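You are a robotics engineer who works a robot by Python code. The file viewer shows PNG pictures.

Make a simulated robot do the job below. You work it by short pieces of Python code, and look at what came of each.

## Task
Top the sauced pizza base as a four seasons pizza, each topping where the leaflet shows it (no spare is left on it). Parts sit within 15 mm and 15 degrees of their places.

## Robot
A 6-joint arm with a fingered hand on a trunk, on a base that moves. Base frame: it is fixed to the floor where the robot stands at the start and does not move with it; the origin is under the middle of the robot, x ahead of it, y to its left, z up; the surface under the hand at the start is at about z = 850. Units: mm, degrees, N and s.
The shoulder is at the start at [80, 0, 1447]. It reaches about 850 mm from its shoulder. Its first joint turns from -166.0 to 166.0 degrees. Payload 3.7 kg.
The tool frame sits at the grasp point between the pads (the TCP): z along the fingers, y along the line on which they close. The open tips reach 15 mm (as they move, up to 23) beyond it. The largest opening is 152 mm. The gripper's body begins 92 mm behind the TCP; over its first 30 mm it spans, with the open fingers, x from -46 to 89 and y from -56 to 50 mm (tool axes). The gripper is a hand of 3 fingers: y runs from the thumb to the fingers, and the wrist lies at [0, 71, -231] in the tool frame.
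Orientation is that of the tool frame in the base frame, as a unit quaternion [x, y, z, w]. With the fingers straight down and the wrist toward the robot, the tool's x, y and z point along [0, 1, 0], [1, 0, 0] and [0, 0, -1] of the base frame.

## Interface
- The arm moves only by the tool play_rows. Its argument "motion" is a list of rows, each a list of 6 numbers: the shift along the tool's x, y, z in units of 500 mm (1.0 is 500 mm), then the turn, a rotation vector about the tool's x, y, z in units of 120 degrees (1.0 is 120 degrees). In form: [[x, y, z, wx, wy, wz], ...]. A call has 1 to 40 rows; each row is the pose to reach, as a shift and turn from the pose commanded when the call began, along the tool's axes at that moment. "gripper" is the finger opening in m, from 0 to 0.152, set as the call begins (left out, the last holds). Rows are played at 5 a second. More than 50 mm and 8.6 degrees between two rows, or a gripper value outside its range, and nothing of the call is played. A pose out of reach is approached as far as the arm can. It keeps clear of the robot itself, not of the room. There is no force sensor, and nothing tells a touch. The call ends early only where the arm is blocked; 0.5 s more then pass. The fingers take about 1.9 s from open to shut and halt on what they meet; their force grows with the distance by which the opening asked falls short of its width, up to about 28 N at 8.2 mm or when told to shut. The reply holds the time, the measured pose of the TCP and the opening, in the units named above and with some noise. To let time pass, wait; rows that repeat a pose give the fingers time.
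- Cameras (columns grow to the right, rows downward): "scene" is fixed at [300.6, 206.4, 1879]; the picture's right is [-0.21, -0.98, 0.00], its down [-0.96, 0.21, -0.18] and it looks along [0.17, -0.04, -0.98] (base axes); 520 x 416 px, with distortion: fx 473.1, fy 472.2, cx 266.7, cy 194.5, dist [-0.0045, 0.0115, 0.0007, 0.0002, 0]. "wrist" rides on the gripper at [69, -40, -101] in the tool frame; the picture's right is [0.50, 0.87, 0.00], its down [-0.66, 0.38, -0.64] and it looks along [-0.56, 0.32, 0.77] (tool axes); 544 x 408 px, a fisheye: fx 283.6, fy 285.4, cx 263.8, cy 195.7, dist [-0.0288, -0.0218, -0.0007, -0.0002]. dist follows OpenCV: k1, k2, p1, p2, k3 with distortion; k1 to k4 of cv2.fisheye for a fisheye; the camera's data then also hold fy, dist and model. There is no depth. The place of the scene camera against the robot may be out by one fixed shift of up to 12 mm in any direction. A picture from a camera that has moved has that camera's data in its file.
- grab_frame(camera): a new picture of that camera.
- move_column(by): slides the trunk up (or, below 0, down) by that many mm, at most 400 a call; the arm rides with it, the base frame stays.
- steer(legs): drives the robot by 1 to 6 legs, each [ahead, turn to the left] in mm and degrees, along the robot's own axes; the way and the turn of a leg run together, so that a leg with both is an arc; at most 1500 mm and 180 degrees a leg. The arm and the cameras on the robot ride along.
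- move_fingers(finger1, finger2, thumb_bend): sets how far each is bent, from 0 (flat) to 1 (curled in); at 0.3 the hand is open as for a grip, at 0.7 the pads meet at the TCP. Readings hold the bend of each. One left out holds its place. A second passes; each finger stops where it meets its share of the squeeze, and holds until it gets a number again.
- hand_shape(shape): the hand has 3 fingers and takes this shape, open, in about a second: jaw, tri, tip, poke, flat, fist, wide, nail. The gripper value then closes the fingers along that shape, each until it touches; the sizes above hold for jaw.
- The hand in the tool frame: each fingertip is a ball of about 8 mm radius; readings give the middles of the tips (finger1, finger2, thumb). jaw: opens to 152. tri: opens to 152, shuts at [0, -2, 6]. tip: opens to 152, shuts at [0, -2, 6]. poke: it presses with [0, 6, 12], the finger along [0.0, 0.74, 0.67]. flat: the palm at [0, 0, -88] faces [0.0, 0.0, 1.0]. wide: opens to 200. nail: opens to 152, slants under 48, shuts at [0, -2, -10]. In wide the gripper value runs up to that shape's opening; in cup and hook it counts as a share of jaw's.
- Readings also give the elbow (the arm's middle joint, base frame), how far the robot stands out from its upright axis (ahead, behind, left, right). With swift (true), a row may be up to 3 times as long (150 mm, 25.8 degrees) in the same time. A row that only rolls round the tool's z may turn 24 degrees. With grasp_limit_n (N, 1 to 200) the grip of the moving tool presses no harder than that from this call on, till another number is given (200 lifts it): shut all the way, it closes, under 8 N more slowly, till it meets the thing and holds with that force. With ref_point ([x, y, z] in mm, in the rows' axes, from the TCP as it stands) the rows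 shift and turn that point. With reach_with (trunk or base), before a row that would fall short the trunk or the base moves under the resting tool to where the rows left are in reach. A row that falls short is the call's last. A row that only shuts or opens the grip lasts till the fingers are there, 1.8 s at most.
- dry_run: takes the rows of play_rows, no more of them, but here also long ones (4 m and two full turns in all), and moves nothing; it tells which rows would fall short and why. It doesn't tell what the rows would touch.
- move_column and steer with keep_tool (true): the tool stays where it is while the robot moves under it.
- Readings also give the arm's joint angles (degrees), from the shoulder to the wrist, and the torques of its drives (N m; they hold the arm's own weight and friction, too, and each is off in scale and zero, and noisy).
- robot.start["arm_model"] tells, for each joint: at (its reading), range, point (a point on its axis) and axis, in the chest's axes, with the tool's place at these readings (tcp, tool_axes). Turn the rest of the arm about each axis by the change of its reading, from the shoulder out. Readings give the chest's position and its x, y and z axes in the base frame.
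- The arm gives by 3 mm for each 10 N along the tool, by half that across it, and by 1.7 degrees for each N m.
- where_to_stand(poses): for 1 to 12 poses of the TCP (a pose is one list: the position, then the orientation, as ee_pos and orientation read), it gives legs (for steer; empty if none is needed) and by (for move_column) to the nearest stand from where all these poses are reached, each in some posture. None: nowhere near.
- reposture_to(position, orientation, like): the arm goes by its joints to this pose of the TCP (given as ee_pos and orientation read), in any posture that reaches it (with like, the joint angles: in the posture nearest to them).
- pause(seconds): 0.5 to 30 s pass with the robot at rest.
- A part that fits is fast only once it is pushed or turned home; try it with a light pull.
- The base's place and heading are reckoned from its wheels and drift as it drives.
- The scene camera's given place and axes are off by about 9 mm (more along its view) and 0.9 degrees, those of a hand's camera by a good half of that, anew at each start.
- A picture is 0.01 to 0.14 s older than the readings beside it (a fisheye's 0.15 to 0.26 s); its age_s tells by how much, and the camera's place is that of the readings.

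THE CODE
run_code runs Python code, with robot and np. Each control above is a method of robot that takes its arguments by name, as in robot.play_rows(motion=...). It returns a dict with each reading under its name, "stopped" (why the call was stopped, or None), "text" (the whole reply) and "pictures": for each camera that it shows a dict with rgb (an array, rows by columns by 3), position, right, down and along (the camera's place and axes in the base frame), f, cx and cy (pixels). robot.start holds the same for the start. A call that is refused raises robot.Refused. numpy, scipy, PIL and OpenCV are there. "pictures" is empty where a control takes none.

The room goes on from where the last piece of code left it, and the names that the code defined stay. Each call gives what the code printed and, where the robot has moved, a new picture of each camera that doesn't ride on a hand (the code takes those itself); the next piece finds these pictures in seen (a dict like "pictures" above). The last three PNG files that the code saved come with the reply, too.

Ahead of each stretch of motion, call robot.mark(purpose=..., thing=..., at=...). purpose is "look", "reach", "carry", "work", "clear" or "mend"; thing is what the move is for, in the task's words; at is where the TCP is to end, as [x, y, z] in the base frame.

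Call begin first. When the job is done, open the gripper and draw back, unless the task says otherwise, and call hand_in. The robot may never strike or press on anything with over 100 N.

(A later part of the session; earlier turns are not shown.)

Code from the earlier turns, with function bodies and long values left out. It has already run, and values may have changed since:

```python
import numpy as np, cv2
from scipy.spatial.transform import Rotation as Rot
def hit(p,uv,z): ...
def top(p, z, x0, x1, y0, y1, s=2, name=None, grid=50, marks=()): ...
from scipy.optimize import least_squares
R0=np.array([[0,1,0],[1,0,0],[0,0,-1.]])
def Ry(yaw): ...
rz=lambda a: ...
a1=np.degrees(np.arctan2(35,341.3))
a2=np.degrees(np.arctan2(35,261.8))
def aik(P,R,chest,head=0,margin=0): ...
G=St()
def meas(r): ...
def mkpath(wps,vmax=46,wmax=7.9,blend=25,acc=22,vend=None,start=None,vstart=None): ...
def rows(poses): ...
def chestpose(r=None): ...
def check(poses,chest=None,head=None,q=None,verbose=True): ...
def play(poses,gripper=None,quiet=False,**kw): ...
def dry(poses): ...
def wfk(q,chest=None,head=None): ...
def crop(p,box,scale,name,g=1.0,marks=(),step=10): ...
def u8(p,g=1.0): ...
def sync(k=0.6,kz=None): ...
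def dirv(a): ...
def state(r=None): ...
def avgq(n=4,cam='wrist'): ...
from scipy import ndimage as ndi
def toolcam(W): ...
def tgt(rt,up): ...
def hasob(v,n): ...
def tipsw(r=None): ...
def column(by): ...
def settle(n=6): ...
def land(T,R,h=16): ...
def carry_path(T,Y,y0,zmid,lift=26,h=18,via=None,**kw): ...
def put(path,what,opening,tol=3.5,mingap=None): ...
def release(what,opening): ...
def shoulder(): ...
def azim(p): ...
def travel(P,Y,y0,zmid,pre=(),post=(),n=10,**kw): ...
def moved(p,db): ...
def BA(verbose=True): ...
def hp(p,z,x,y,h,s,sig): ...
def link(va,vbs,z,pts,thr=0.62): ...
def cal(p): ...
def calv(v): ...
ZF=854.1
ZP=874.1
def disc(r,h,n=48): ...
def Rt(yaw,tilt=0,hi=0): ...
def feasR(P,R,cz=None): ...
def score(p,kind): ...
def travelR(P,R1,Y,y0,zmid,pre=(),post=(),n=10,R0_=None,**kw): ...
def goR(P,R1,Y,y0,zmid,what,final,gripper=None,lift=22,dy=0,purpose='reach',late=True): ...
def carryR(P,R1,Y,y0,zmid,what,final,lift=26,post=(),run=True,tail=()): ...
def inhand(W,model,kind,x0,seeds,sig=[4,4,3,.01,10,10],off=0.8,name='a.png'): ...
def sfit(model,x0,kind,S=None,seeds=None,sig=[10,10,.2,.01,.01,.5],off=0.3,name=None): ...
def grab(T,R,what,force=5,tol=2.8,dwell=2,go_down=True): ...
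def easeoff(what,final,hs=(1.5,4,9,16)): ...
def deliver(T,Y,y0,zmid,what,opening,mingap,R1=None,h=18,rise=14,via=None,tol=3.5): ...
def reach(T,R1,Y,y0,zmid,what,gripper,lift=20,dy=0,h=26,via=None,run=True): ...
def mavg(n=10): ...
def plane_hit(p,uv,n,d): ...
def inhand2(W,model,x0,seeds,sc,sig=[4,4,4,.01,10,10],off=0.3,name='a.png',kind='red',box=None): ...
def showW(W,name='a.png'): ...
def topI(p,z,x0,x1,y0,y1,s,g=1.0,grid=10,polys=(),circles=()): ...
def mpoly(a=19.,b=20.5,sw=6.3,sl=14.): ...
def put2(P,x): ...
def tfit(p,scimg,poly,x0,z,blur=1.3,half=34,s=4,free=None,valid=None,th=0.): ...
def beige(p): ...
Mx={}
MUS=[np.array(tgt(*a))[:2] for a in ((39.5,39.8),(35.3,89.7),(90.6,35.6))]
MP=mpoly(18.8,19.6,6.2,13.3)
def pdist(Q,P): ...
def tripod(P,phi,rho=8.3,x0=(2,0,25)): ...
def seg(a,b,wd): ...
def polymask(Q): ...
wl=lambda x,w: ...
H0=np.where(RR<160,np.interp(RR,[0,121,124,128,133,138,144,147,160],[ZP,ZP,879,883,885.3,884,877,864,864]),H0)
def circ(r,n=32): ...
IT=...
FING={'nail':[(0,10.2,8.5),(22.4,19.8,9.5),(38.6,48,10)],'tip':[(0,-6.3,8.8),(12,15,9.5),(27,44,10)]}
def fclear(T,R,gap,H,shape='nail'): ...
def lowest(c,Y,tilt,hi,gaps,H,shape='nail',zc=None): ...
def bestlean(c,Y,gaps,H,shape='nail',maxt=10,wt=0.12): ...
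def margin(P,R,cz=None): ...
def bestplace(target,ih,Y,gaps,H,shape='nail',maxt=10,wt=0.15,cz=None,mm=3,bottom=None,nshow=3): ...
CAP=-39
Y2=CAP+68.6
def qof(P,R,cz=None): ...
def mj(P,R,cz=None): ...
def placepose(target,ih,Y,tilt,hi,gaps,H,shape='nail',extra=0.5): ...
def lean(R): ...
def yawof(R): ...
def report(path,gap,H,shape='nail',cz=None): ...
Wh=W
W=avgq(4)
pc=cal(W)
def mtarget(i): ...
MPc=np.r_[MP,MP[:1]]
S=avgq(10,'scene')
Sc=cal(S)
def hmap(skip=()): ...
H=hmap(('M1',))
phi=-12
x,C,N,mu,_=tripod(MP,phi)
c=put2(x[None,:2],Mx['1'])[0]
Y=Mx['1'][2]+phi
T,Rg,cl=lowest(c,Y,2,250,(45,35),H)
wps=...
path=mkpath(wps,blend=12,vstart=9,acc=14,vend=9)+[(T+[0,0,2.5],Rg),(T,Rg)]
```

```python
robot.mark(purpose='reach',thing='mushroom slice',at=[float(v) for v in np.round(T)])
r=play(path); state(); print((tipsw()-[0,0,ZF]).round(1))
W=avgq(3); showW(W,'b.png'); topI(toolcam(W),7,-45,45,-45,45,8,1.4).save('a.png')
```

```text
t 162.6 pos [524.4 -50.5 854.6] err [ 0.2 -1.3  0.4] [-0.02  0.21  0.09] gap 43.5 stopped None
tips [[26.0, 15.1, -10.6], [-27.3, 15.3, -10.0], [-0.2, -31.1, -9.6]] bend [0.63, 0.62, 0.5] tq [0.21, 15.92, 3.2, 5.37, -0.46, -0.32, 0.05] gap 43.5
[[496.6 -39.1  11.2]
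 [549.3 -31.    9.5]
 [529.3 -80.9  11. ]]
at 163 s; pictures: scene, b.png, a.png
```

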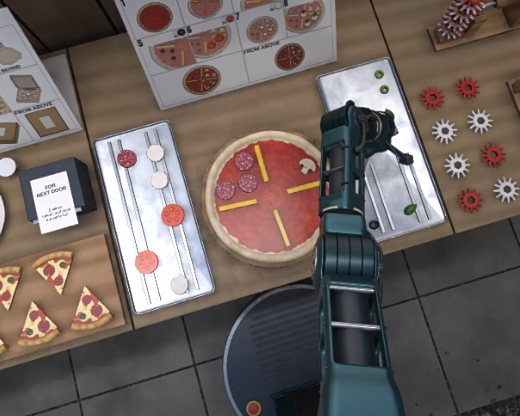

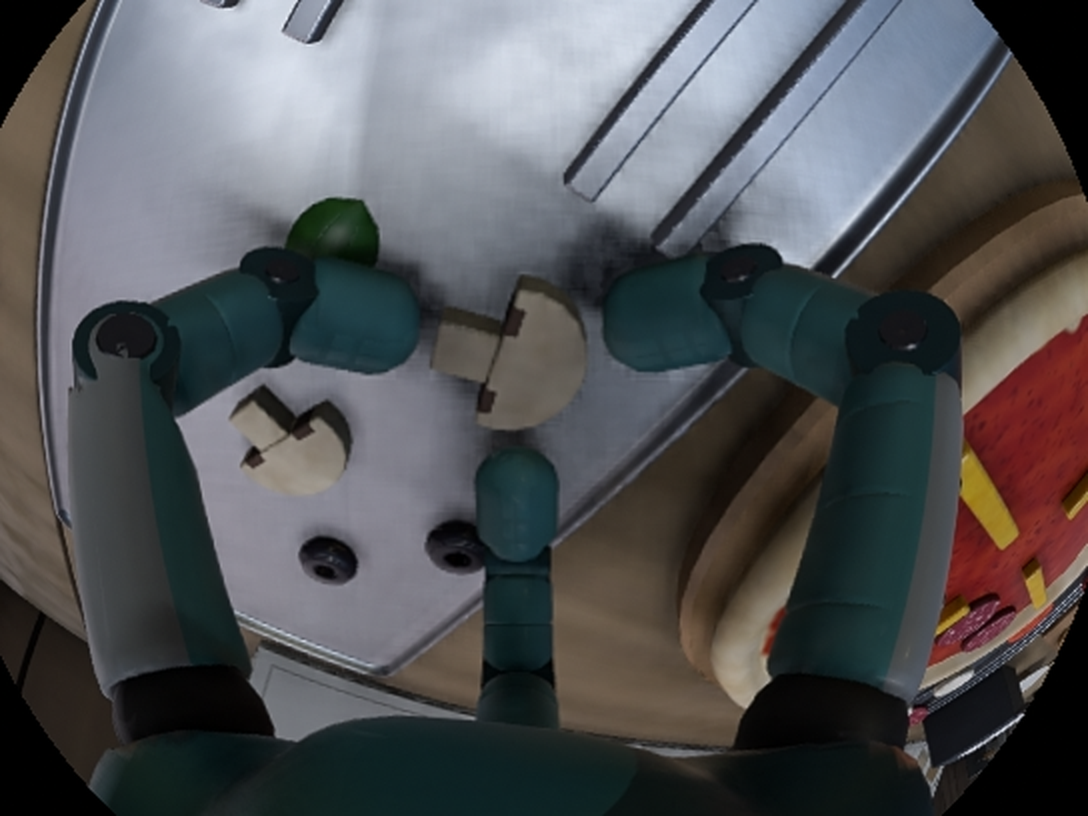

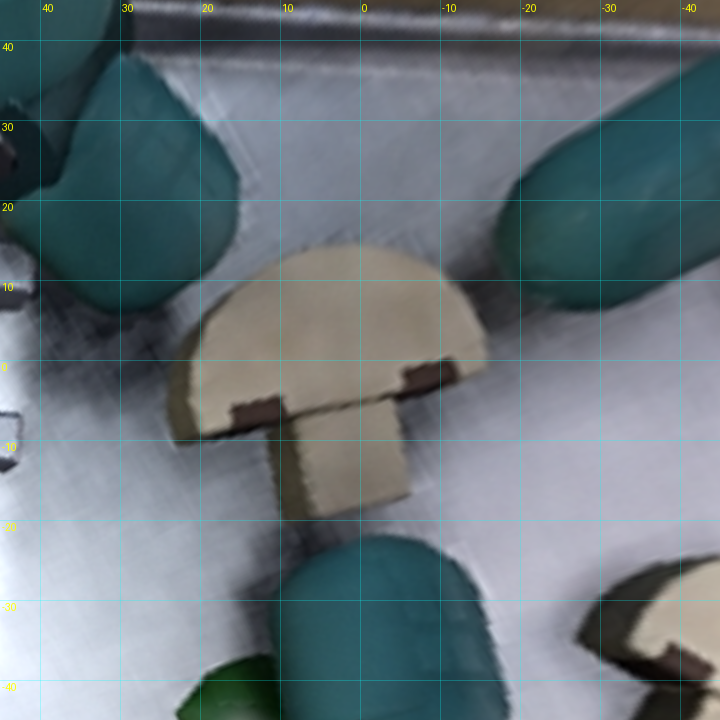

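```python
T=G.P+rz(Y)@np.array([-1.2,1.2,-1.0])
robot.mark(purpose='reach',thing='mushroom slice',at=[float(v) for v in np.round(T)])
r=play([(T,Rg)]*3,gripper=0,grasp_limit_n=5); state()
if G.last['finger_gap']>22:
    easeoff('mushroom slice',[500,132,874],hs=(2,7,14,22))
W=avgq(4); showW(W,'b.png'); topI(toolcam(W),8,-35,35,-35,35,10,1.6).save('a.png')
```

```text
t 163.7 pos [523.3 -51.9 853.6] err [ 0.1 -1.3  0.4] [-0.02  0.21  0.09] gap 33.4 stopped None
tips [[20.3, 11.8, -9.4], [-21.4, 12.5, -11.4], [0.8, -25.5, -9.7]] bend [0.67, 0.67, 0.53] tq [-0.22, 16.58, 3.06, 5.79, -0.49, -0.29, -0.03] gap 33.4
t 165.1 pos [523.8 -50.6 875.4] err [ 0.6 -0.   0.2] [-0.02  0.21  0.09] gap 33.4 stopped None
tips [[20.3, 11.8, -9.4], [-21.4, 12.5, -11.4], [0.2, -25.8, -11.1]] bend [0.67, 0.67, 0.53] tq [0.16, 16.56, 2.84, 5.33, -0.47, -0.27, -0.02] gap 33.4
at 165 s; pictures: scene, b.png, a.png
```

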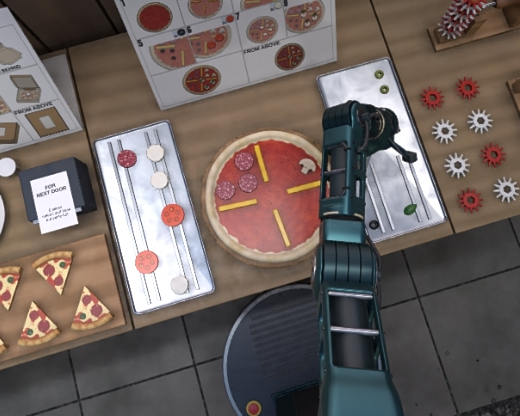

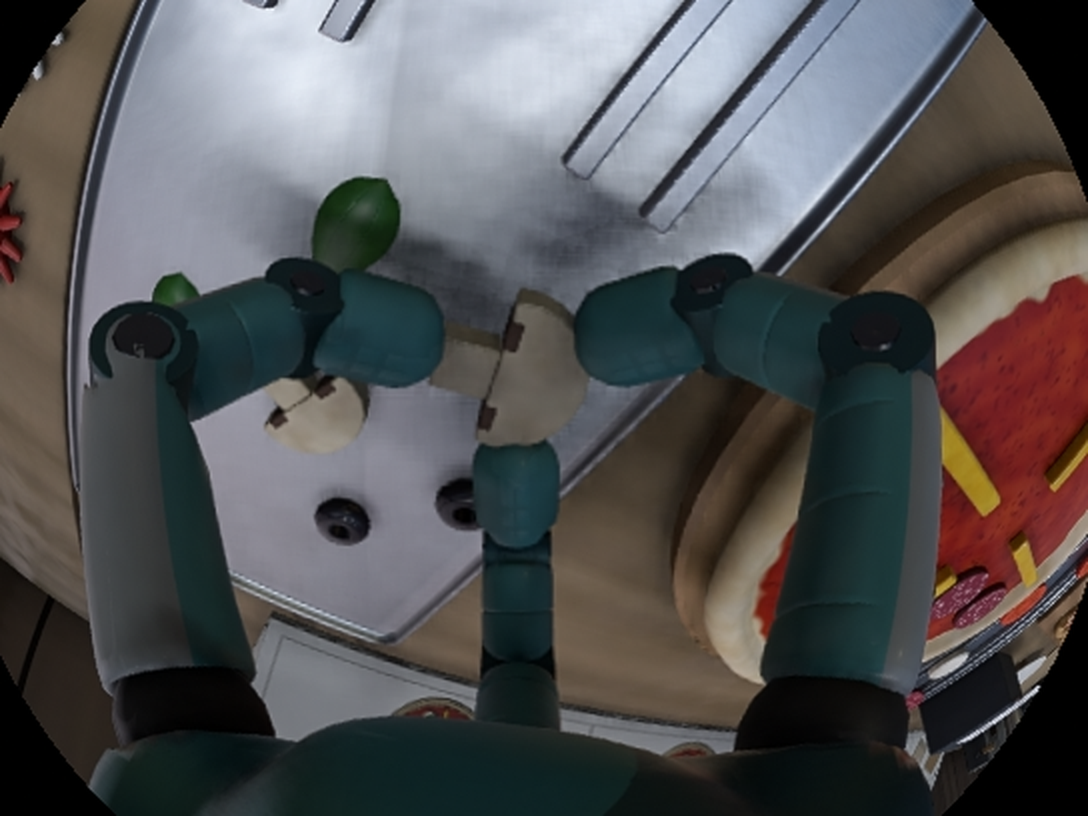

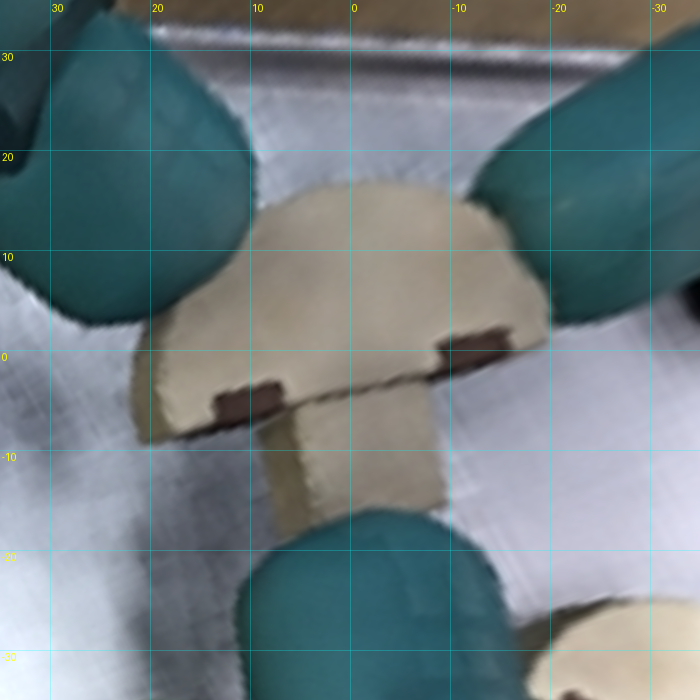

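```python
def jarc(A,B,gap,H,want=16,n=14,shape='nail',qa=None):
    c,h=chestpose(); qc=np.array(G.last['joint angles'] if qa is None else qa,float)
    q1=min(aik(*A,c,h,-2),key=lambda x:np.abs(x-qc).max()); q2=min(aik(*B,c,h,0),key=lambda x:np.abs(x-q1)[:6].max())
    ts=np.arange(1,n)/n; ca,cb=fclear(*A,gap,H,shape)[0].min(),fclear(*B,gap,H,shape)[0].min()
    for bump in np.arange(0,12,0.5):
        out=[wfk(q1+(q2-q1)*t+np.array([0,bump*np.sin(np.pi*t)**0.7,0,0,0,0,0]),c,h) for t in ts]
        cl=np.array([fclear(p_,r_,gap,H,shape)[0].min() for p_,r_ in out])
        need=np.minimum(want,np.minimum(ca+ts*60,cb+(1-ts)*60))
        if (cl>=need).all(): break
    print('bump',bump,'min clear',cl.min().round(),'max lean',max(lean(r_) for _,r_ in out).round())
    return out+[B]
del IT['M1']; H=hmap(); sync(0.6,0.6)
ih=(-0.9,0,6); Y2=CAP-14
T,R2=placepose(MUS[0],ih,Y2,0,0,(33,45),H,extra=1.0)
A=(G.P+[0,0,10],G.R.copy())
via=[A]+jarc(A,(T+[0,0,17],R2),33,H,want=20)
path=mkpath(via+[(T+[0,0,7],R2)],blend=10,vstart=12,acc=16,vend=9)+[(T+[0,0,2],R2),(T,R2)]
print(check(path)); report(path,33,H); dry(path)
```

```text
T [500.8 131.8 874.2] cl [1.8 1.  1.8]
bump 5.0 min clear 22.0 max lean 35.0
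n 27 q end [  16.   40.    0.   37.   27. -107.   44.] min [  16.   35.    0.   37.  -40. -112. -106.] max [ 22.  42.   0.  50.  28. -70.  46.]
True
[526. -49. 886.] yaw   98 lean  2 J6  45 b37 clear 33
[536. -42. 890.] yaw   94 lean  2 J6  43 b37 clear 37
[552. -31. 896.] yaw   89 lean  7 J6  42 b36 clear 41
[565. -20. 901.] yaw   82 lean 12 J6  40 b36 clear 40
[578.  -9. 905.] yaw   76 lean 16 J6  38 b36 clear 46
[590.   1. 910.] yaw   69 lean 20 J6  36 b36 clear 43
[600.  10. 915.] yaw   62 lean 24 J6  35 b35 clear 46
[610.  19. 920.] yaw   55 lean 27 J6  33 b35 clear 48
[617.  26. 924.] yaw   48 lean 30 J6  31 b35 clear 49
[624.  33. 928.] yaw   40 lean 32 J6  29 b35 clear 52
[628.  39. 930.] yaw   32 lean 34 J6  27 b34 clear 57
[630.  45. 932.] yaw   24 lean 35 J6  25 b34 clear 58
[631.  51. 932.] yaw   16 lean 35 J6  23 b34 clear 58
[629.  56. 931.] yaw    8 lean 35 J6  21 b34 clear 53
[624.  62. 929.] yaw   -0 lean 33 J6  19 b34 clear 39
[618.  68. 926.] yaw   -8 lean 31 J6  17 b33 clear 28
[609.  75. 922.] yaw  -15 lean 29 J6  15 b33 clear 23
[597.  82. 917.] yaw  -23 lean 25 J6  13 b33 clear 23
[584.  90. 912.] yaw  -30 lean 22 J6  11 b33 clear 25
[568.  99. 907.] yaw  -36 lean 17 J6   9 b32 clear 25
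[549. 109. 903.] yaw  -42 lean 12 J6   7 b32 clear 26
[529. 119. 898.] yaw  -47 lean  7 J6   5 b32 clear 20
[513. 126. 894.] yaw  -51 lean  3 J6   3 b32 clear 19
[502. 131. 890.] yaw  -53 lean  0 J6   3 b31 clear 17
[501. 132. 881.] yaw  -53 lean  0 J6   5 b27 clear 9
[501. 132. 876.] yaw  -53 lean  0 J6   7 b25 clear 4
[501. 132. 874.] yaw  -53 lean  0 J6   8 b24 clear 2
every row is in reach
fingertips at the last pose, as now bent (base frame): [[524.0, 135.0, 884.0], [491.0, 110.0, 885.0], [485.0, 152.0, 885.0]]
at 165 s; pictures: scene
```

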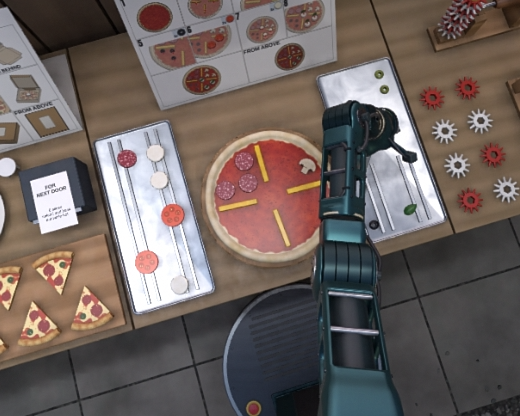

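```python
def jopt(A,B,gap,zmin,n=16,m6=2.5,bmin=17,wl_=1.5,shape='nail',qa=None,K=3,ramp=70):
    """short, upright path from A to B by the joints; the lowest finger stays above zmin (ramped at the ends)"""
    c,h=chestpose(); qc=np.array(G.last['joint angles'] if qa is None else qa,float)
    q1=min(aik(*A,c,h,-2),key=lambda x:np.abs(x-qc).max()); q2=min(aik(*B,c,h,0),key=lambda x:np.abs(x-q1)[:6].max())
    ts=np.arange(n+1)/n; Bs=np.stack([np.sin(np.pi*ts*k) for k in range(1,K+1)],1); idx=[0,1,3,4,5]
    F=FING[shape]; loc=np.array([(gap/2+8+d)*dirv(a)+[0,0,hh] for a in (60,-60,180) for d,hh,_ in F[:2]]); rad=np.array([r_ for a in range(3) for _,_,r_ in F[:2]])
    low=lambda p,r:((p+loc@(r@R0.T).T)[:,2]-rad).min()
    need=np.minimum(zmin,np.minimum(low(*A)+ramp*ts,low(*B)+ramp*(1-ts)))
    def mk(x):
        Q=q1+(q2-q1)*ts[:,None]; Q[:,idx]+=Bs@x.reshape(K,5); return Q,[wfk(q,c,h) for q in Q]
    def f(x):
        Q,ps=mk(x); P_=np.array([p for p,_ in ps]); RQ=Rot.from_matrix([r for _,r in ps]); da=np.degrees((RQ[1:]*RQ[:-1].inv()).magnitude())
        return np.r_[np.diff(P_,axis=0).ravel(),3*da,2*np.diff(P_,2,axis=0).ravel(),wl_*np.array([np.degrees(r[:2,2]) for _,r in ps]).ravel()*0.4,
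            20*np.maximum(0,m6-(Q[1:-1,5]+115)),10*np.maximum(0,bmin-(Q[1:-1,3]-a1-a2)),8*np.maximum(0,need-np.array([low(*p) for p in ps]))]
    o=least_squares(f,np.zeros(5*K)); Q,ps=mk(o.x); return ps[1:-1]+[B]
via=[A]+jopt(A,(T+[0,0,15],R2),33,897)
path=mkpath(via+[(T+[0,0,7],R2)],blend=8,vstart=12,acc=16,vend=9)+[(T+[0,0,2],R2),(T,R2)]
print(check(path)); report(path,33,H); dry(path)
```

```text
n 25 q end [  16.   40.    0.   37.   27. -107.   44.] min [  15.   35.    0.   30.  -40. -113. -106.] max [ 22.  48.   0.  50.  27. -71.  45.]
True
[524. -50. 885.] yaw   98 lean  2 J6  44 b36 clear 32
[524. -44. 887.] yaw   93 lean  1 J6  41 b35 clear 34
[524. -35. 890.] yaw   86 lean  0 J6  36 b33 clear 38
[524. -26. 893.] yaw   78 lean  0 J6  32 b31 clear 35
[524. -17. 896.] yaw   70 lean  1 J6  27 b30 clear 38
[524.  -9. 898.] yaw   63 lean  2 J6  23 b28 clear 26
[523.  -0. 900.] yaw   55 lean  3 J6  19 b27 clear 23
[523.   9. 900.] yaw   47 lean  4 J6  15 b26 clear 20
[523.  18. 900.] yaw   40 lean  5 J6  12 b25 clear 17
[523.  28. 899.] yaw   32 lean  6 J6  10 b24 clear 15
[523.  37. 899.] yaw   25 lean  6 J6   8 b22 clear 17
[523.  47. 899.] yaw   17 lean  6 J6   6 b21 clear 13
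[523.  56. 899.] yaw    9 lean  6 J6   5 b19 clear 17
[523.  65. 900.] yaw    1 lean  6 J6   4 b18 clear 18
[523.  74. 902.] yaw   -6 lean  6 J6   3 b17 clear 20
[523.  82. 902.] yaw  -14 lean  5 J6   3 b17 clear 20
[522.  91. 902.] yaw  -22 lean  4 J6   2 b17 clear 23
[520. 100. 900.] yaw  -29 lean  4 J6   2 b19 clear 21
[516. 109. 897.] yaw  -37 lean  3 J6   2 b22 clear 18
[511. 118. 894.] yaw  -44 lean  2 J6   3 b25 clear 16
[505. 126. 891.] yaw  -49 lean  1 J6   3 b28 clear 14
[502. 131. 889.] yaw  -52 lean  0 J6   3 b30 clear 17
[501. 132. 881.] yaw  -53 lean  0 J6   5 b27 clear 9
[501. 132. 876.] yaw  -53 lean  0 J6   7 b25 clear 4
[501. 132. 874.] yaw  -53 lean  0 J6   8 b24 clear 2
every row is in reach
fingertips at the last pose, as now bent (base frame): [[524.0, 135.0, 884.0], [491.0, 110.0, 885.0], [485.0, 152.0, 885.0]]
at 165 s; pictures: scene
```

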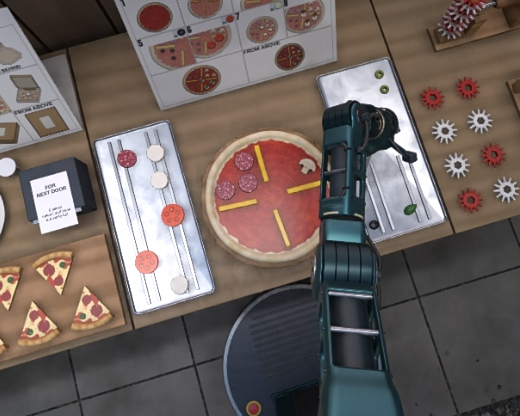

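```python
Wh=W
ok=put(path,'mushroom slice',None,mingap=25)
W=avgq(4)
def same(Wa_,Wb_,z=8,rad=14):
    a=top(u8(toolcam(Wa_),1.),z,-22,22,-22,22,4).astype(float).mean(-1); b=top(u8(toolcam(Wb_),1.),z,-22,22,-22,22,4).astype(float).mean(-1)
    yy,xx=np.mgrid[:176,:176]; m=np.hypot(yy-88,xx-88)<rad*4
    hp=lambda v:v-ndi.gaussian_filter(v,6); return np.corrcoef(hp(a)[m],hp(b)[m])[0,1]
q=same(Wh,W); print('same',q)
if ok and q>0.7:
    release('mushroom slice',45); W=avgq(4)
topI(cal(W),ZP+7,455,545,85,175,9,1.4,polys=[put2(MPc,mtarget(0))]).save('a.png'); showW(W,'b.png')
```

```text
n 25 q end [  16.   40.    0.   37.   27. -107.   44.] min [  15.   35.    0.   30.  -40. -113. -106.] max [ 22.  48.   0.  50.  27. -71.  45.]
t 170.6 pos [499.8 133.1 875.3] err [-1.   1.3  1.1] [0.   0.   0.09] gap 32.8 stopped None
tips [[19.9, 12.6, -9.8], [-21.2, 12.5, -9.5], [0.2, -25.8, -11.1]] bend [0.68, 0.68, 0.53] tq [-0.1, 15.56, 3.08, 5.26, 0.52, -0.91, -0.04] gap 32.8
same 0.6962699939182544
at 171 s; pictures: scene, a.png, b.png
```

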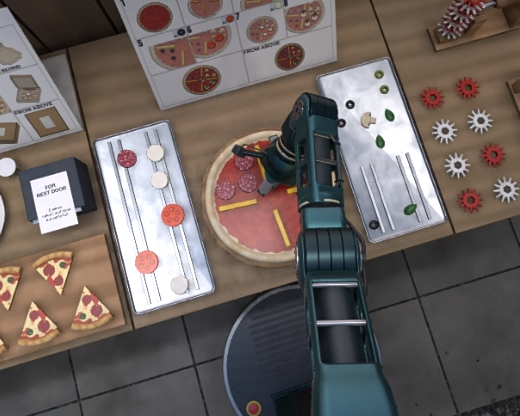

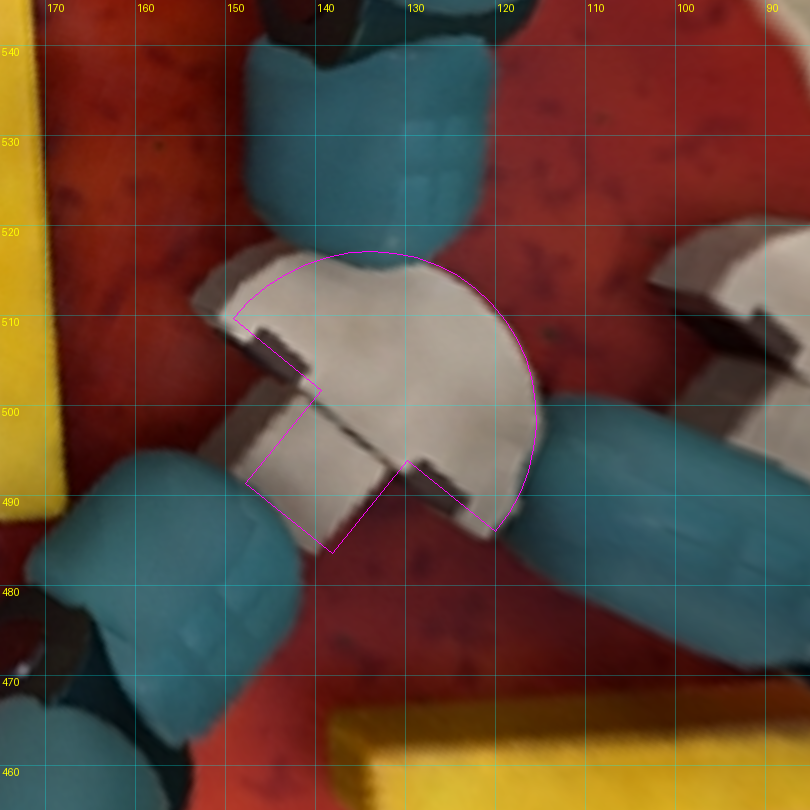

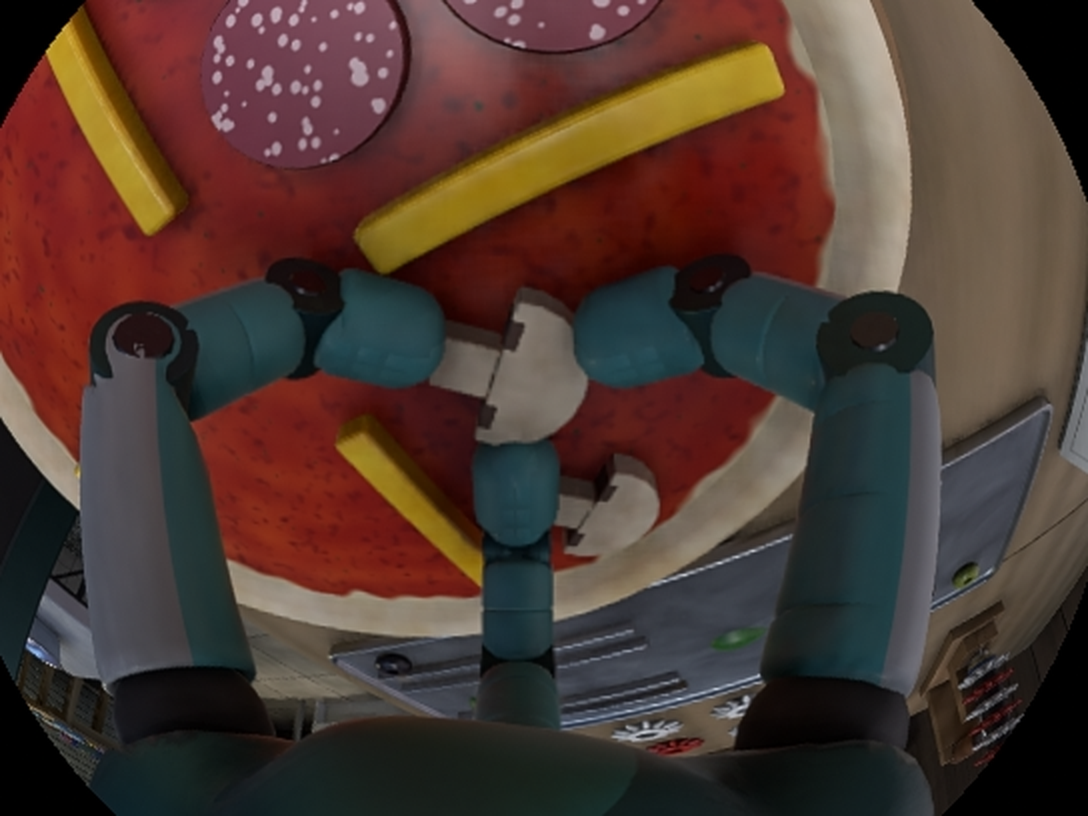

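```python
release('mushroom slice',45); W=avgq(4)
topI(cal(W),ZP+7,455,545,85,175,7,1.4,polys=[put2(MPc,mtarget(0))]).save('a.png')
IT['m1']=(MP,tuple(mtarget(0)),ZP+7)
S=avgq(10,'scene'); Sc=cal(S); x,q=tfit(Sc,beige(S),MP,Mx['2'],ZF+6.5); print(x.round(1),Mx['2'],q)
H=hmap(('M2',))
for phi in (100,110,120,130,140):
    x,C,N,mu,_=tripod(MP,phi); c=put2(x[None,:2],Mx['2'])[0]; Yp=Mx['2'][2]+phi
    tilt,hi,Tt,cl=bestlean(c,Yp,(45,34),H,maxt=4)
    print(phi,round(Yp),'c',c.round(1),'mu %.2f'%mu,'lean',tilt,hi,'T',Tt.round(1),'cl',cl.round(1),[mj(Tt,Rt(Yp,tilt,hi),cz) for cz in (1345,1355,1365)],feasR(Tt,Rt(Yp,tilt,hi),1355))
    Yq=CAP+phi; Tt,Rr,tl,hi=bestplace(MUS[1],(0,0,6),Yq,(34,45),hmap(),mm=-100,nshow=1,wt=0.25,maxt=8); print('      place',Yq,[mj(Tt+[0,0,1],Rr,cz) for cz in (1345,1355,1365)],mj(Tt+[0,0,15],Rr,1355))
for Yv in (100,110,120,130,140,150): print('O1',Yv,[mj(np.array([628,-48.7,853.]),Ry(Yv),cz) for cz in (1335,1345,1355,1365)],feasR(np.array([628,-48.7,853.]),Ry(Yv),1345))
```

```text
t 172.0 pos [499.7 133.1 875.1] err [-1.1  1.3  0.9] [ 0.04 -0.11  0.09] gap 46.6 stopped None
tips [[25.8, 15.0, -10.4], [-26.6, 14.8, -10.3], [0.1, -30.2, -10.2]]
[582.7 -83.   69.2] [582.7 -83.   69.9] 0.98316477767671
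100 170 c [584.4 -80.6] mu 0.10 lean 0 0 T [584.4 -80.6 852.4] cl [0. 0. 0.] ['J6  62 b36', 'J6  64 b34', 'J6  67 b30']  14(J7)
lean 8 40 T [550.2 141.6 877.7] cl [0.5 0.  1.3] margin 21.0
      place 61 ['J6   1 b49', 'J6   3 b47', 'J6   5 b45'] J6   1 b50
110 180 c [584.3 -79.9] mu 0.10 lean 0 0 T [584.3 -79.9 852.4] cl [0. 0. 0.] ['J6  59 b34', 'J6  62 b31', 'J6  65 b27']  28(J7)
lean 8 40 T [550.2 141.6 876.7] cl [0.  0.2 0.6] margin 24.0
      place 71 ['J6   6 b53', 'J6   7 b52', 'J6   9 b50'] J6   5 b54
120 190 c [584.  -79.5] mu 0.02 lean 0 0 T [584.  -79.5 852.4] cl [0. 0. 0.] ['J6  57 b30', 'J6  59 b27', 'J6  62 b22']  38(J4)
lean 6 40 T [550.1 141.4 876. ] cl [1.1 0.  1.1] margin 27.0
      place 81 ['J6  10 b55', 'J6  12 b53', 'J6  13 b51'] J6   9 b56
130 200 c [583.5 -79.6] mu 0.10 lean 2 20 T [583.8 -79.5 852.9] cl [0.  0.  0.8] ['J6  53 b27', 'J6  56 b23', 'J6  58 b18']  34(J4)
lean 6 20 T [550.2 141.2 874.5] cl [0.  0.7 1.1] margin 31.0
      place 91 ['J6  15 b60', 'J6  17 b58', 'J6  19 b56'] J6  15 b60
140 210 c [583.  -80.1] mu 0.10 lean 4 20 T [583.6 -79.8 854.1] cl [0.  0.3 1.1] ['J6  49 b22', 'J6  52 b17', '   far   ']  28(J4)
lean 2 40 T [549.7 141.2 875.4] cl [0.1 1.  0. ] margin 35.0
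      place 101 ['J6  19 b59', 'J6  20 b57', 'J6  22 b55'] J6  18 b59
O1 100 ['   far   ', '   far   ', '   far   ', '   far   ']   far  
O1 110 ['   far   ', '   far   ', '   far   ', '   far   ']   far  
O1 120 ['   far   ', '   far   ', '   far   ', '   far   ']   far  
O1 130 ['   far   ', '   far   ', '   far   ', '   far   ']   far  
O1 140 ['J6  68 b19', 'J6  72 b12', '   far   ', '   far   ']  24(J4)
O1 150 ['J6  69 b22', 'J6  73 b17', '   far   ', '   far   ']   8(J7)
at 172 s; pictures: scene, a.png
```

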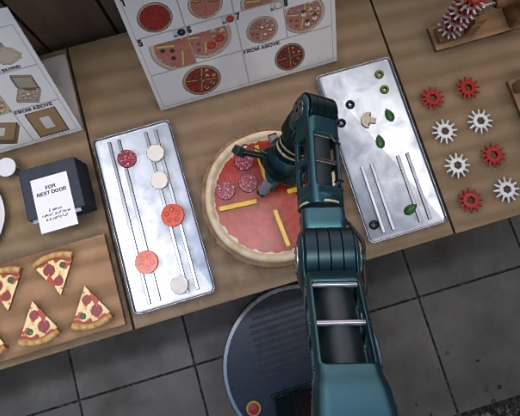

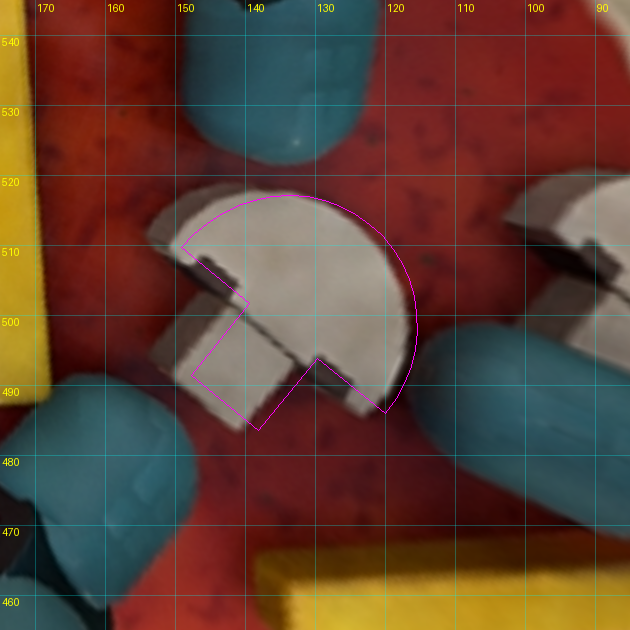

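```python
_chestpose=chestpose; G.cz=None
def chestpose(r=None):
    c,h=_chestpose(r)
    if G.cz and r is None: c=c.copy(); c[2]=G.cz
    return c,h
Mx['2'][2]=69.6; IT['M2']=(MP,tuple(Mx['2']),ZF+7)
phi=120; x,C,N,mu,_=tripod(MP,phi); c=put2(x[None,:2],Mx['2'])[0]; Y=Mx['2'][2]+phi
T,Rg,cl=lowest(c,Y,0,0,(45,34),H); T[2]+=0.4
Tp,Rp=placepose(MUS[1],(0,0,6),81,6,40,(34,45),hmap(),extra=1)
for cz in (1332,1345):
    G.cz=cz; A=(T+[0,0,32],Rg); qa=qof(*A)
    via=[A]+jopt(A,(Tp+[0,0,16],Rp),33,899,qa=qa,n=22)
    print(cz,qa.round()); report(via[::2],33,H)
G.cz=None
OLV=[np.array(tgt(*a))[:2] for a in ((-42.2,-43.2),(-84.2,-38.9),(-38.3,-85.7))]; print(OLV)
for o in OLV: print([ (Yv,feasR(np.r_[o,876],Ry(Yv),1332)) for Yv in (110,130,150,170)])
```

```text
T [550.1 141.4 877. ] cl [2.1 1.  2.1]
1332 [ 35.  44.   0.  55.  26. -68. 138.]
[584. -80. 885.] yaw -170 lean  0 J6  47 b42 clear 32
[583. -61. 894.] yaw -147 lean  4 J6  36 b37 clear 37
[589. -42. 903.] yaw -123 lean  5 J6  26 b32 clear 41
[598. -22. 908.] yaw  -99 lean  8 J6  17 b27 clear 48
[605.  -3. 908.] yaw  -76 lean 12 J6  11 b23 clear 45
[610.  15. 905.] yaw  -53 lean 15 J6   6 b20 clear 43
[613.  32. 905.] yaw  -29 lean 17 J6   4 b17 clear 33
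[615.  49. 907.] yaw   -4 lean 17 J6   2 b17 clear 37
[616.  70. 910.] yaw   19 lean 15 J6   2 b21 clear 44
[610.  95. 908.] yaw   41 lean 12 J6   3 b30 clear 33
[589. 121. 900.] yaw   61 lean  9 J6   4 b43 clear 14
[550. 141. 893.] yaw   81 lean  6 J6   5 b60 clear 19
1345 [ 35.  44.   0.  53.  26. -65. 137.]
[584. -80. 885.] yaw -170 lean  0 J6  50 b39 clear 32
[582. -61. 894.] yaw -147 lean  4 J6  38 b35 clear 38
[586. -41. 903.] yaw -123 lean  5 J6  28 b31 clear 40
[593. -21. 907.] yaw -100 lean  8 J6  19 b27 clear 47
[599.  -1. 907.] yaw  -77 lean 11 J6  12 b23 clear 45
[602.  17. 905.] yaw  -53 lean 14 J6   7 b19 clear 39
[604.  34. 904.] yaw  -29 lean 16 J6   4 b17 clear 26
[606.  51. 907.] yaw   -5 lean 15 J6   3 b17 clear 28
[607.  72. 910.] yaw   18 lean 14 J6   2 b21 clear 35
[602.  96. 908.] yaw   40 lean 12 J6   3 b29 clear 28
[584. 122. 900.] yaw   61 lean  9 J6   5 b42 clear 14
[550. 141. 893.] yaw   81 lean  6 J6   7 b58 clear 19
[array([410.43453253, 206.64138941]), array([411.05762854, 248.85633642]), array([368.43616526, 199.05211102])]
[(110, '  3(J6)'), (130, ' 14(J6)'), (150, ' 23(J6)'), (170, '  9(J7)')]
[(110, '  0(J6)'), (130, ' 11(J6)'), (150, ' 21(J6)'), (170, ' 16(J7)')]
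[(110, '  1(J6)'), (130, ' 12(J6)'), (150, ' 21(J4)'), (170, '  9(J7)')]
at 172 s; pictures: none, as the robot has not moved
```

```python
sync(0.6,0.6); by=1332-_chestpose()[0][2]; print(by)
Hov=T+[0,0,17-by]
A=(G.P+[0,0,13],G.R.copy())
via=[A]+jopt(A,(Hov,Rg),45,902,n=14,wl_=3)
path=mkpath(via,blend=8,vstart=8,acc=14,vend=12)
assert check(path); report(path[::2],45,hmap())
robot.mark(purpose='reach',thing='mushroom slice',at=[float(v) for v in np.round(T)])
r=play(path); assert not r['stopped']
column(by); state()
W=avgq(4); showW(W,'b.png'); topI(cal(W),ZF+7,540,630,-125,-35,8,1.3,polys=[put2(MPc,Mx['2'])]).save('a.png')
```

```text
-101.20000000000005
n 19 q end [ 35.  44.   0.  52.  26. -65. 136.] min [  16.   38.    0.   42.   26. -111.   45.] max [ 35.  44.   0.  57.  40. -65. 136.]
[500. 133. 882.] yaw  -53 lean  0 J6   5 b28 clear 10
[507. 117. 894.] yaw  -62 lean  0 J6   5 b32 clear 15
[517.  91. 905.] yaw  -77 lean  0 J6   9 b35 clear 25
[527.  64. 916.] yaw  -92 lean  0 J6  14 b38 clear 35
[537.  38. 927.] yaw -107 lean  0 J6  20 b41 clear 43
[548.  12. 937.] yaw -123 lean  0 J6  27 b43 clear 78
[559. -15. 948.] yaw -138 lean  0 J6  34 b44 clear 90
[570. -44. 958.] yaw -153 lean  0 J6  41 b43 clear 98
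[579. -68. 967.] yaw -165 lean  0 J6  47 b40 clear 99
[584. -80. 971.] yaw -170 lean  0 J6  50 b39 clear 99
t 176.2 pos [583.5 -80.5 969.4] err [-0.5 -1.  -1.6] [-0.01  0.16  0.22] gap 43.7 stopped None
column t 177.9 chest [-23.6, 159.1, 1331.0] err [-0.4 -1.2  1.5] None
tips [[25.8, 15.0, -10.4], [-26.6, 14.8, -10.3], [0.1, -30.2, -10.2]] bend [0.63, 0.63, 0.5] tq [-0.4, 18.45, 2.96, 5.78, 0.62, 0.07, -0.05] gap 43.7
at 178 s; pictures: scene, b.png, a.png
```

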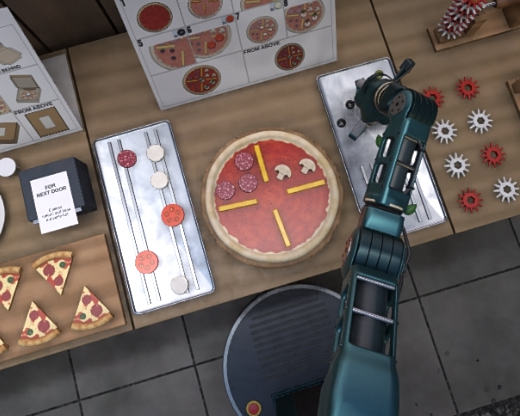

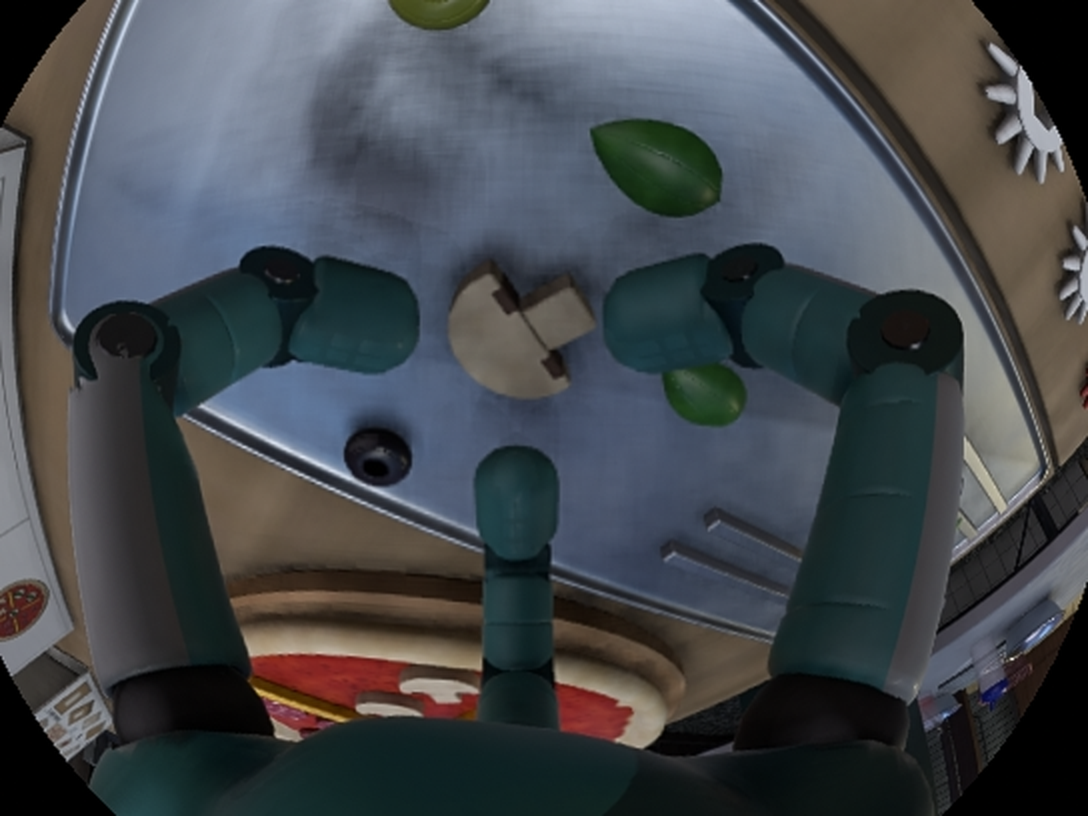

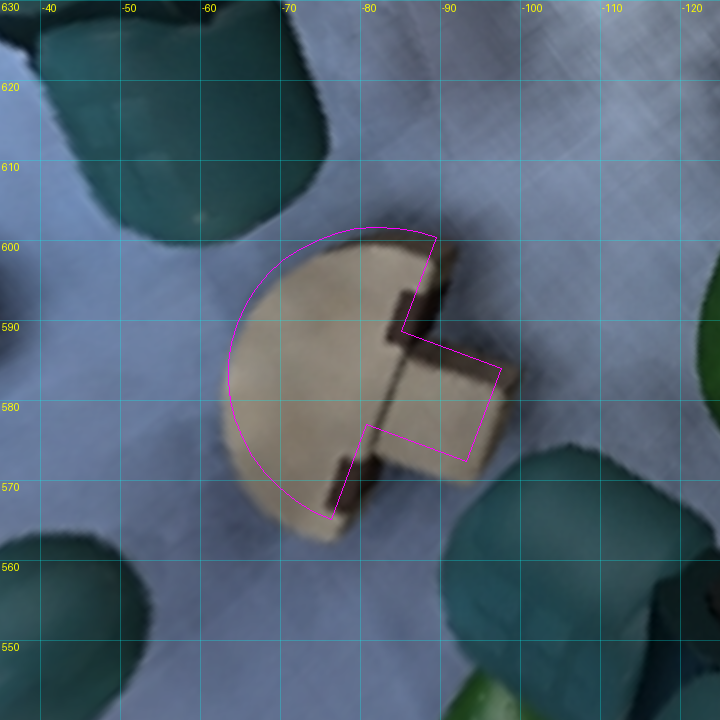

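```python
sync(0.6,0.6); T=T+[-2.0,-0.3,-0.2]
robot.mark(purpose='reach',thing='mushroom slice',at=[float(v) for v in np.round(T)])
r=play([(T+[0,0,9],Rg),(T+[0,0,3],Rg),(T,Rg)]); state(); print((tipsw()-[0,0,ZF]).round(1))
assert meas(r)[0][2]-T[2]<3
ok=grab(T,Rg,'mushroom slice',force=5,dwell=1,go_down=False)
if G.last['finger_gap']>22:
    easeoff('mushroom slice',[550,141,877],hs=(2,7,14,22))
W=avgq(4); showW(W,'b.png'); topI(toolcam(W),8,-35,35,-35,35,10,1.6).save('a.png')
```

```text
t 178.9 pos [581.2 -79.7 853.8] err [-0.8  0.1  1.2] [-0.1   0.24  0.22] gap 43.7 stopped None
tips [[25.8, 15.0, -10.4], [-26.6, 14.8, -10.3], [0.1, -30.2, -10.2]] bend [0.63, 0.63, 0.5] tq [-0.66, 18.43, 3.14, 5.96, 0.51, 0.08, 0.02] gap 43.7
[[ 570.9 -107.7   10.2]
 [ 562.1  -56.    10. ]
 [ 611.   -74.6    9.8]]
t 180.2 pos [581.3 -79.9 853.5] err [-0.7 -0.1  0.9] [-0.01  0.16  0.06] gap 33.6 stopped None
tips [[21.0, 11.7, -9.4], [-20.6, 11.9, -10.1], [0.2, -25.3, -10.0]] bend [0.67, 0.68, 0.53] tq [-0.1, 18.37, 3.02, 5.88, 0.5, 0.03, -0.02] gap 33.6
tips world [[573.3, -102.6, 862.9], [566.1, -61.6, 863.6], [606.3, -75.9, 863.4]]
t 181.5 pos [582.  -80.8 873.8] err [ 0.  -1.  -0.8] [-0.01  0.16  0.06] gap 33.6 stopped None
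tips [[21.0, 11.7, -9.4], [-20.2, 12.0, -10.8], [0.8, -25.0, -11.5]] bend [0.67, 0.68, 0.53] tq [0.03, 18.14, 3.28, 5.88, 0.51, 0.14, -0.01] gap 33.6
at 181 s; pictures: scene, b.png, a.png
```

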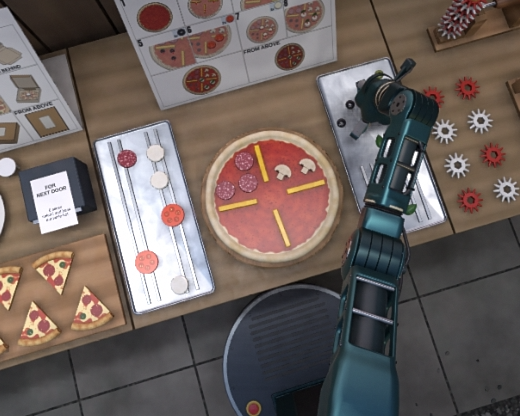

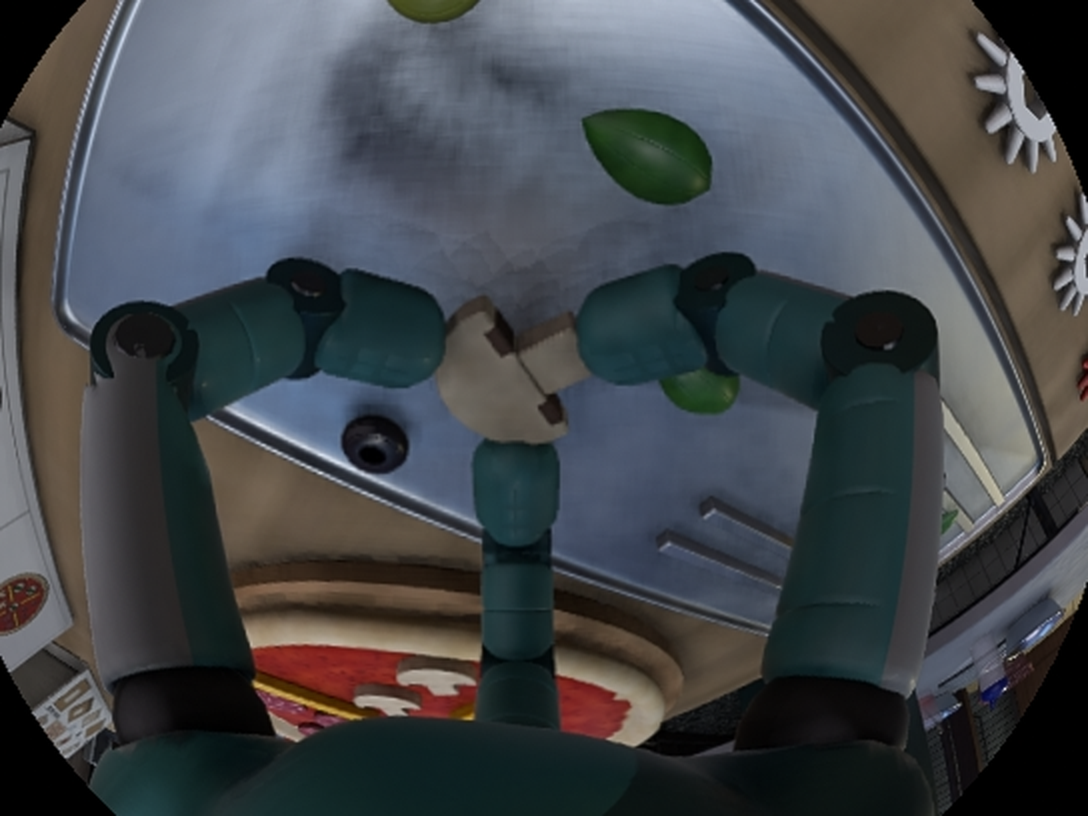

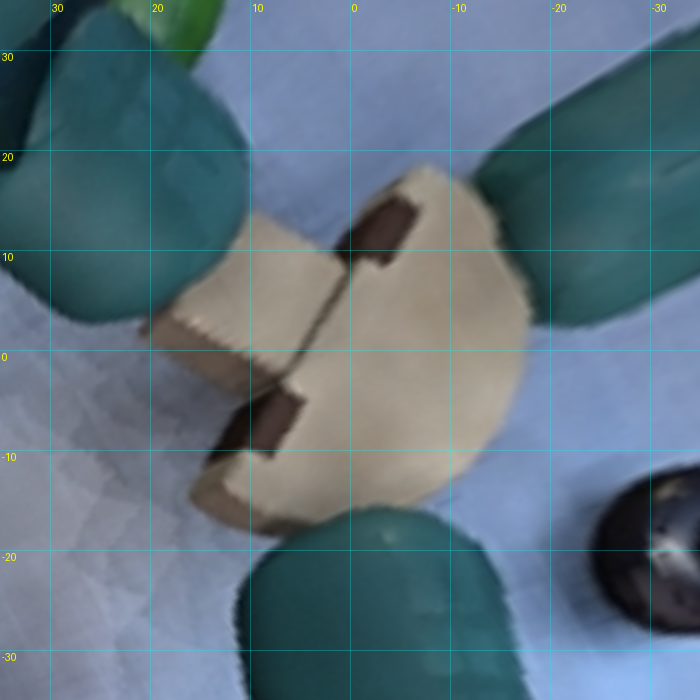

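```python
del IT['M2']; H=hmap(); sync(0.6,0.6); Wh=W
Y2=83; T,R2=placepose(MUS[1],(1,0.6,6),Y2,6,30,(33,45),H,extra=0.8)
A=(G.P+[0,0,10],G.R.copy())
via=[A]+jopt(A,(T+[0,0,20],R2),33,902,n=22,m6=3,bmin=19)
path=mkpath(via+[(T+[0,0,7],R2)],blend=8,vstart=12,acc=16,vend=9,wmax=8.3)+[(T+[0,0,2],R2),(T,R2)]
print(check(path)); report(path[::2],33,H); dry(path); print(len(path))
```

```text
T [550.6 140.3 876.6] cl [1.9 0.8 2.2]
n 37 q end [   2.   34.    0.   72.  -38. -106.  -89.] min [   2.   34.    0.   32.  -39. -112.  -90.] max [ 35.  59.   0.  74.  35. -69. 137.]
True
[582. -80. 884.] yaw -170 lean  0 J6  46 b42 clear 32
[581. -70. 889.] yaw -157 lean  3 J6  41 b39 clear 32
[583. -58. 896.] yaw -141 lean  5 J6  34 b36 clear 41
[588. -46. 902.] yaw -125 lean  6 J6  27 b33 clear 40
[595. -33. 907.] yaw -109 lean  7 J6  21 b30 clear 46
[602. -20. 910.] yaw  -94 lean 10 J6  16 b27 clear 49
[608.  -7. 910.] yaw  -78 lean 13 J6  12 b24 clear 48
[613.   6. 910.] yaw  -62 lean 16 J6   8 b22 clear 48
[617.  17. 909.] yaw  -46 lean 18 J6   6 b20 clear 46
[619.  28. 908.] yaw  -29 lean 19 J6   4 b19 clear 41
[621.  39. 910.] yaw  -13 lean 19 J6   3 b19 clear 41
[622.  51. 911.] yaw    3 lean 18 J6   3 b20 clear 44
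[622.  65. 913.] yaw   19 lean 17 J6   3 b23 clear 48
[618.  83. 912.] yaw   35 lean 15 J6   3 b28 clear 49
[606. 104. 908.] yaw   51 lean 12 J6   4 b37 clear 26
[584. 124. 902.] yaw   67 lean  9 J6   5 b48 clear 16
[558. 137. 897.] yaw   80 lean  7 J6   6 b59 clear 19
[551. 140. 884.] yaw   83 lean  6 J6   8 b60 clear 10
[551. 140. 877.] yaw   83 lean  6 J6   9 b59 clear 3
would fall short: row 24, 25, 26, 27, 28, 29, 30, 31, 32, 33, 34, 35, 36, 37 (row 24: joint 6 at its end (1 is at the shoulder); short by 5.0 mm and 164.0 degrees; another posture of the arm reaches the last pose; with reach_with the robot looks for a place from which the rows are in reach)
fingertips at the last pose, as now bent (base frame): [[530.0, 155.0, 885.0], [571.0, 150.0, 890.0], [546.0, 116.0, 886.0]]
37
at 181 s; pictures: scene
```

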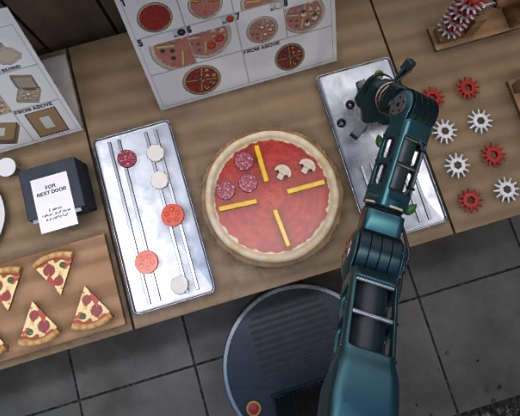

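```python
_rows=rows
def rows(poses):
    m=np.array(_rows(poses),float); prev=np.zeros(3)
    for i in range(len(m)):
        v=m[i,3:]*120; a=np.linalg.norm(v)
        if a>1e-6:
            alt=v*(a-360)/a
            if np.linalg.norm(alt-prev)<np.linalg.norm(v-prev): v=alt
        m[i,3:]=v/120; prev=v
    return m.tolist()
m=np.array(rows(path)); print((np.linalg.norm(np.diff(np.r_[np.zeros((1,3)),m[:,3:]],axis=0),axis=1)*120).round(1))
dry(path)
```

```text
[0.8 4.9 7.7 8.  8.  8.  8.  8.  8.1 8.1 8.1 8.1 8.1 8.  8.  8.1 8.1 8.1
 8.1 8.1 8.1 8.1 8.1 8.1 8.1 8.2 8.2 8.2 8.3 8.3 8.4 7.9 6.  3.6 0.1 0.
 0. ]
every row is in reach
fingertips at the last pose, as now bent (base frame): [[530.0, 155.0, 885.0], [571.0, 150.0, 890.0], [546.0, 116.0, 886.0]]
at 181 s; pictures: scene
```

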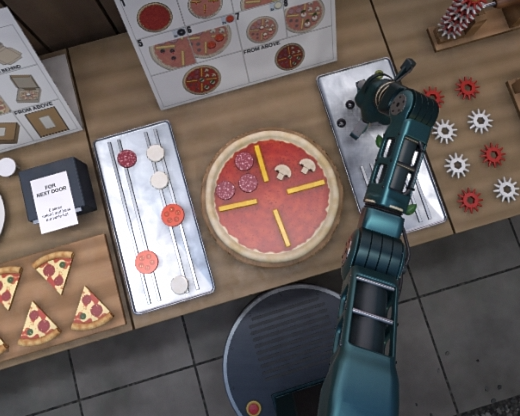

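```python
e=hit(cal(S),[[163,108],[335,62]],850); print(e.round())
assert e[:,0].min()>705
ok=put(path,'mushroom slice',None,mingap=25)
W=avgq(4); q=same(Wh,W); print('same',q)
if ok and q>0.55:
    release('mushroom slice',45); W=avgq(4)
topI(cal(W),ZP+7,505,595,95,185,9,1.4,polys=[put2(MPc,mtarget(1))]).save('a.png'); showW(W,'b.png')
```

```text
[[710. 369. 850.]
 [738. -42. 850.]]
n 37 q end [   2.   34.    0.   72.  -38. -106.  -89.] min [   2.   34.    0.   32.  -39. -112.  -90.] max [ 35.  59.   0.  74.  35. -69. 137.]
t 189.4 pos [549.  141.  876.1] err [-1.6  0.7 -0.5] [-0.09  0.09 -0.23] gap 33.6 stopped None
tips [[20.6, 11.6, -10.1], [-20.2, 12.0, -10.8], [0.8, -25.0, -11.5]] bend [0.67, 0.68, 0.53] tq [-0.22, 15.28, 2.95, 5.7, -0.25, -0.53, -0.04] gap 33.6
same 0.8639139113392856
t 190.9 pos [548.6 140.5 876.2] err [-2.   0.2 -0.4] [-0.22 -0.13 -0.24] gap 44.1 stopped None
tips [[26.9, 15.2, -10.8], [-25.2, 14.6, -10.3], [-0.8, -30.7, -10.2]]
at 191 s; pictures: scene, a.png, b.png
```

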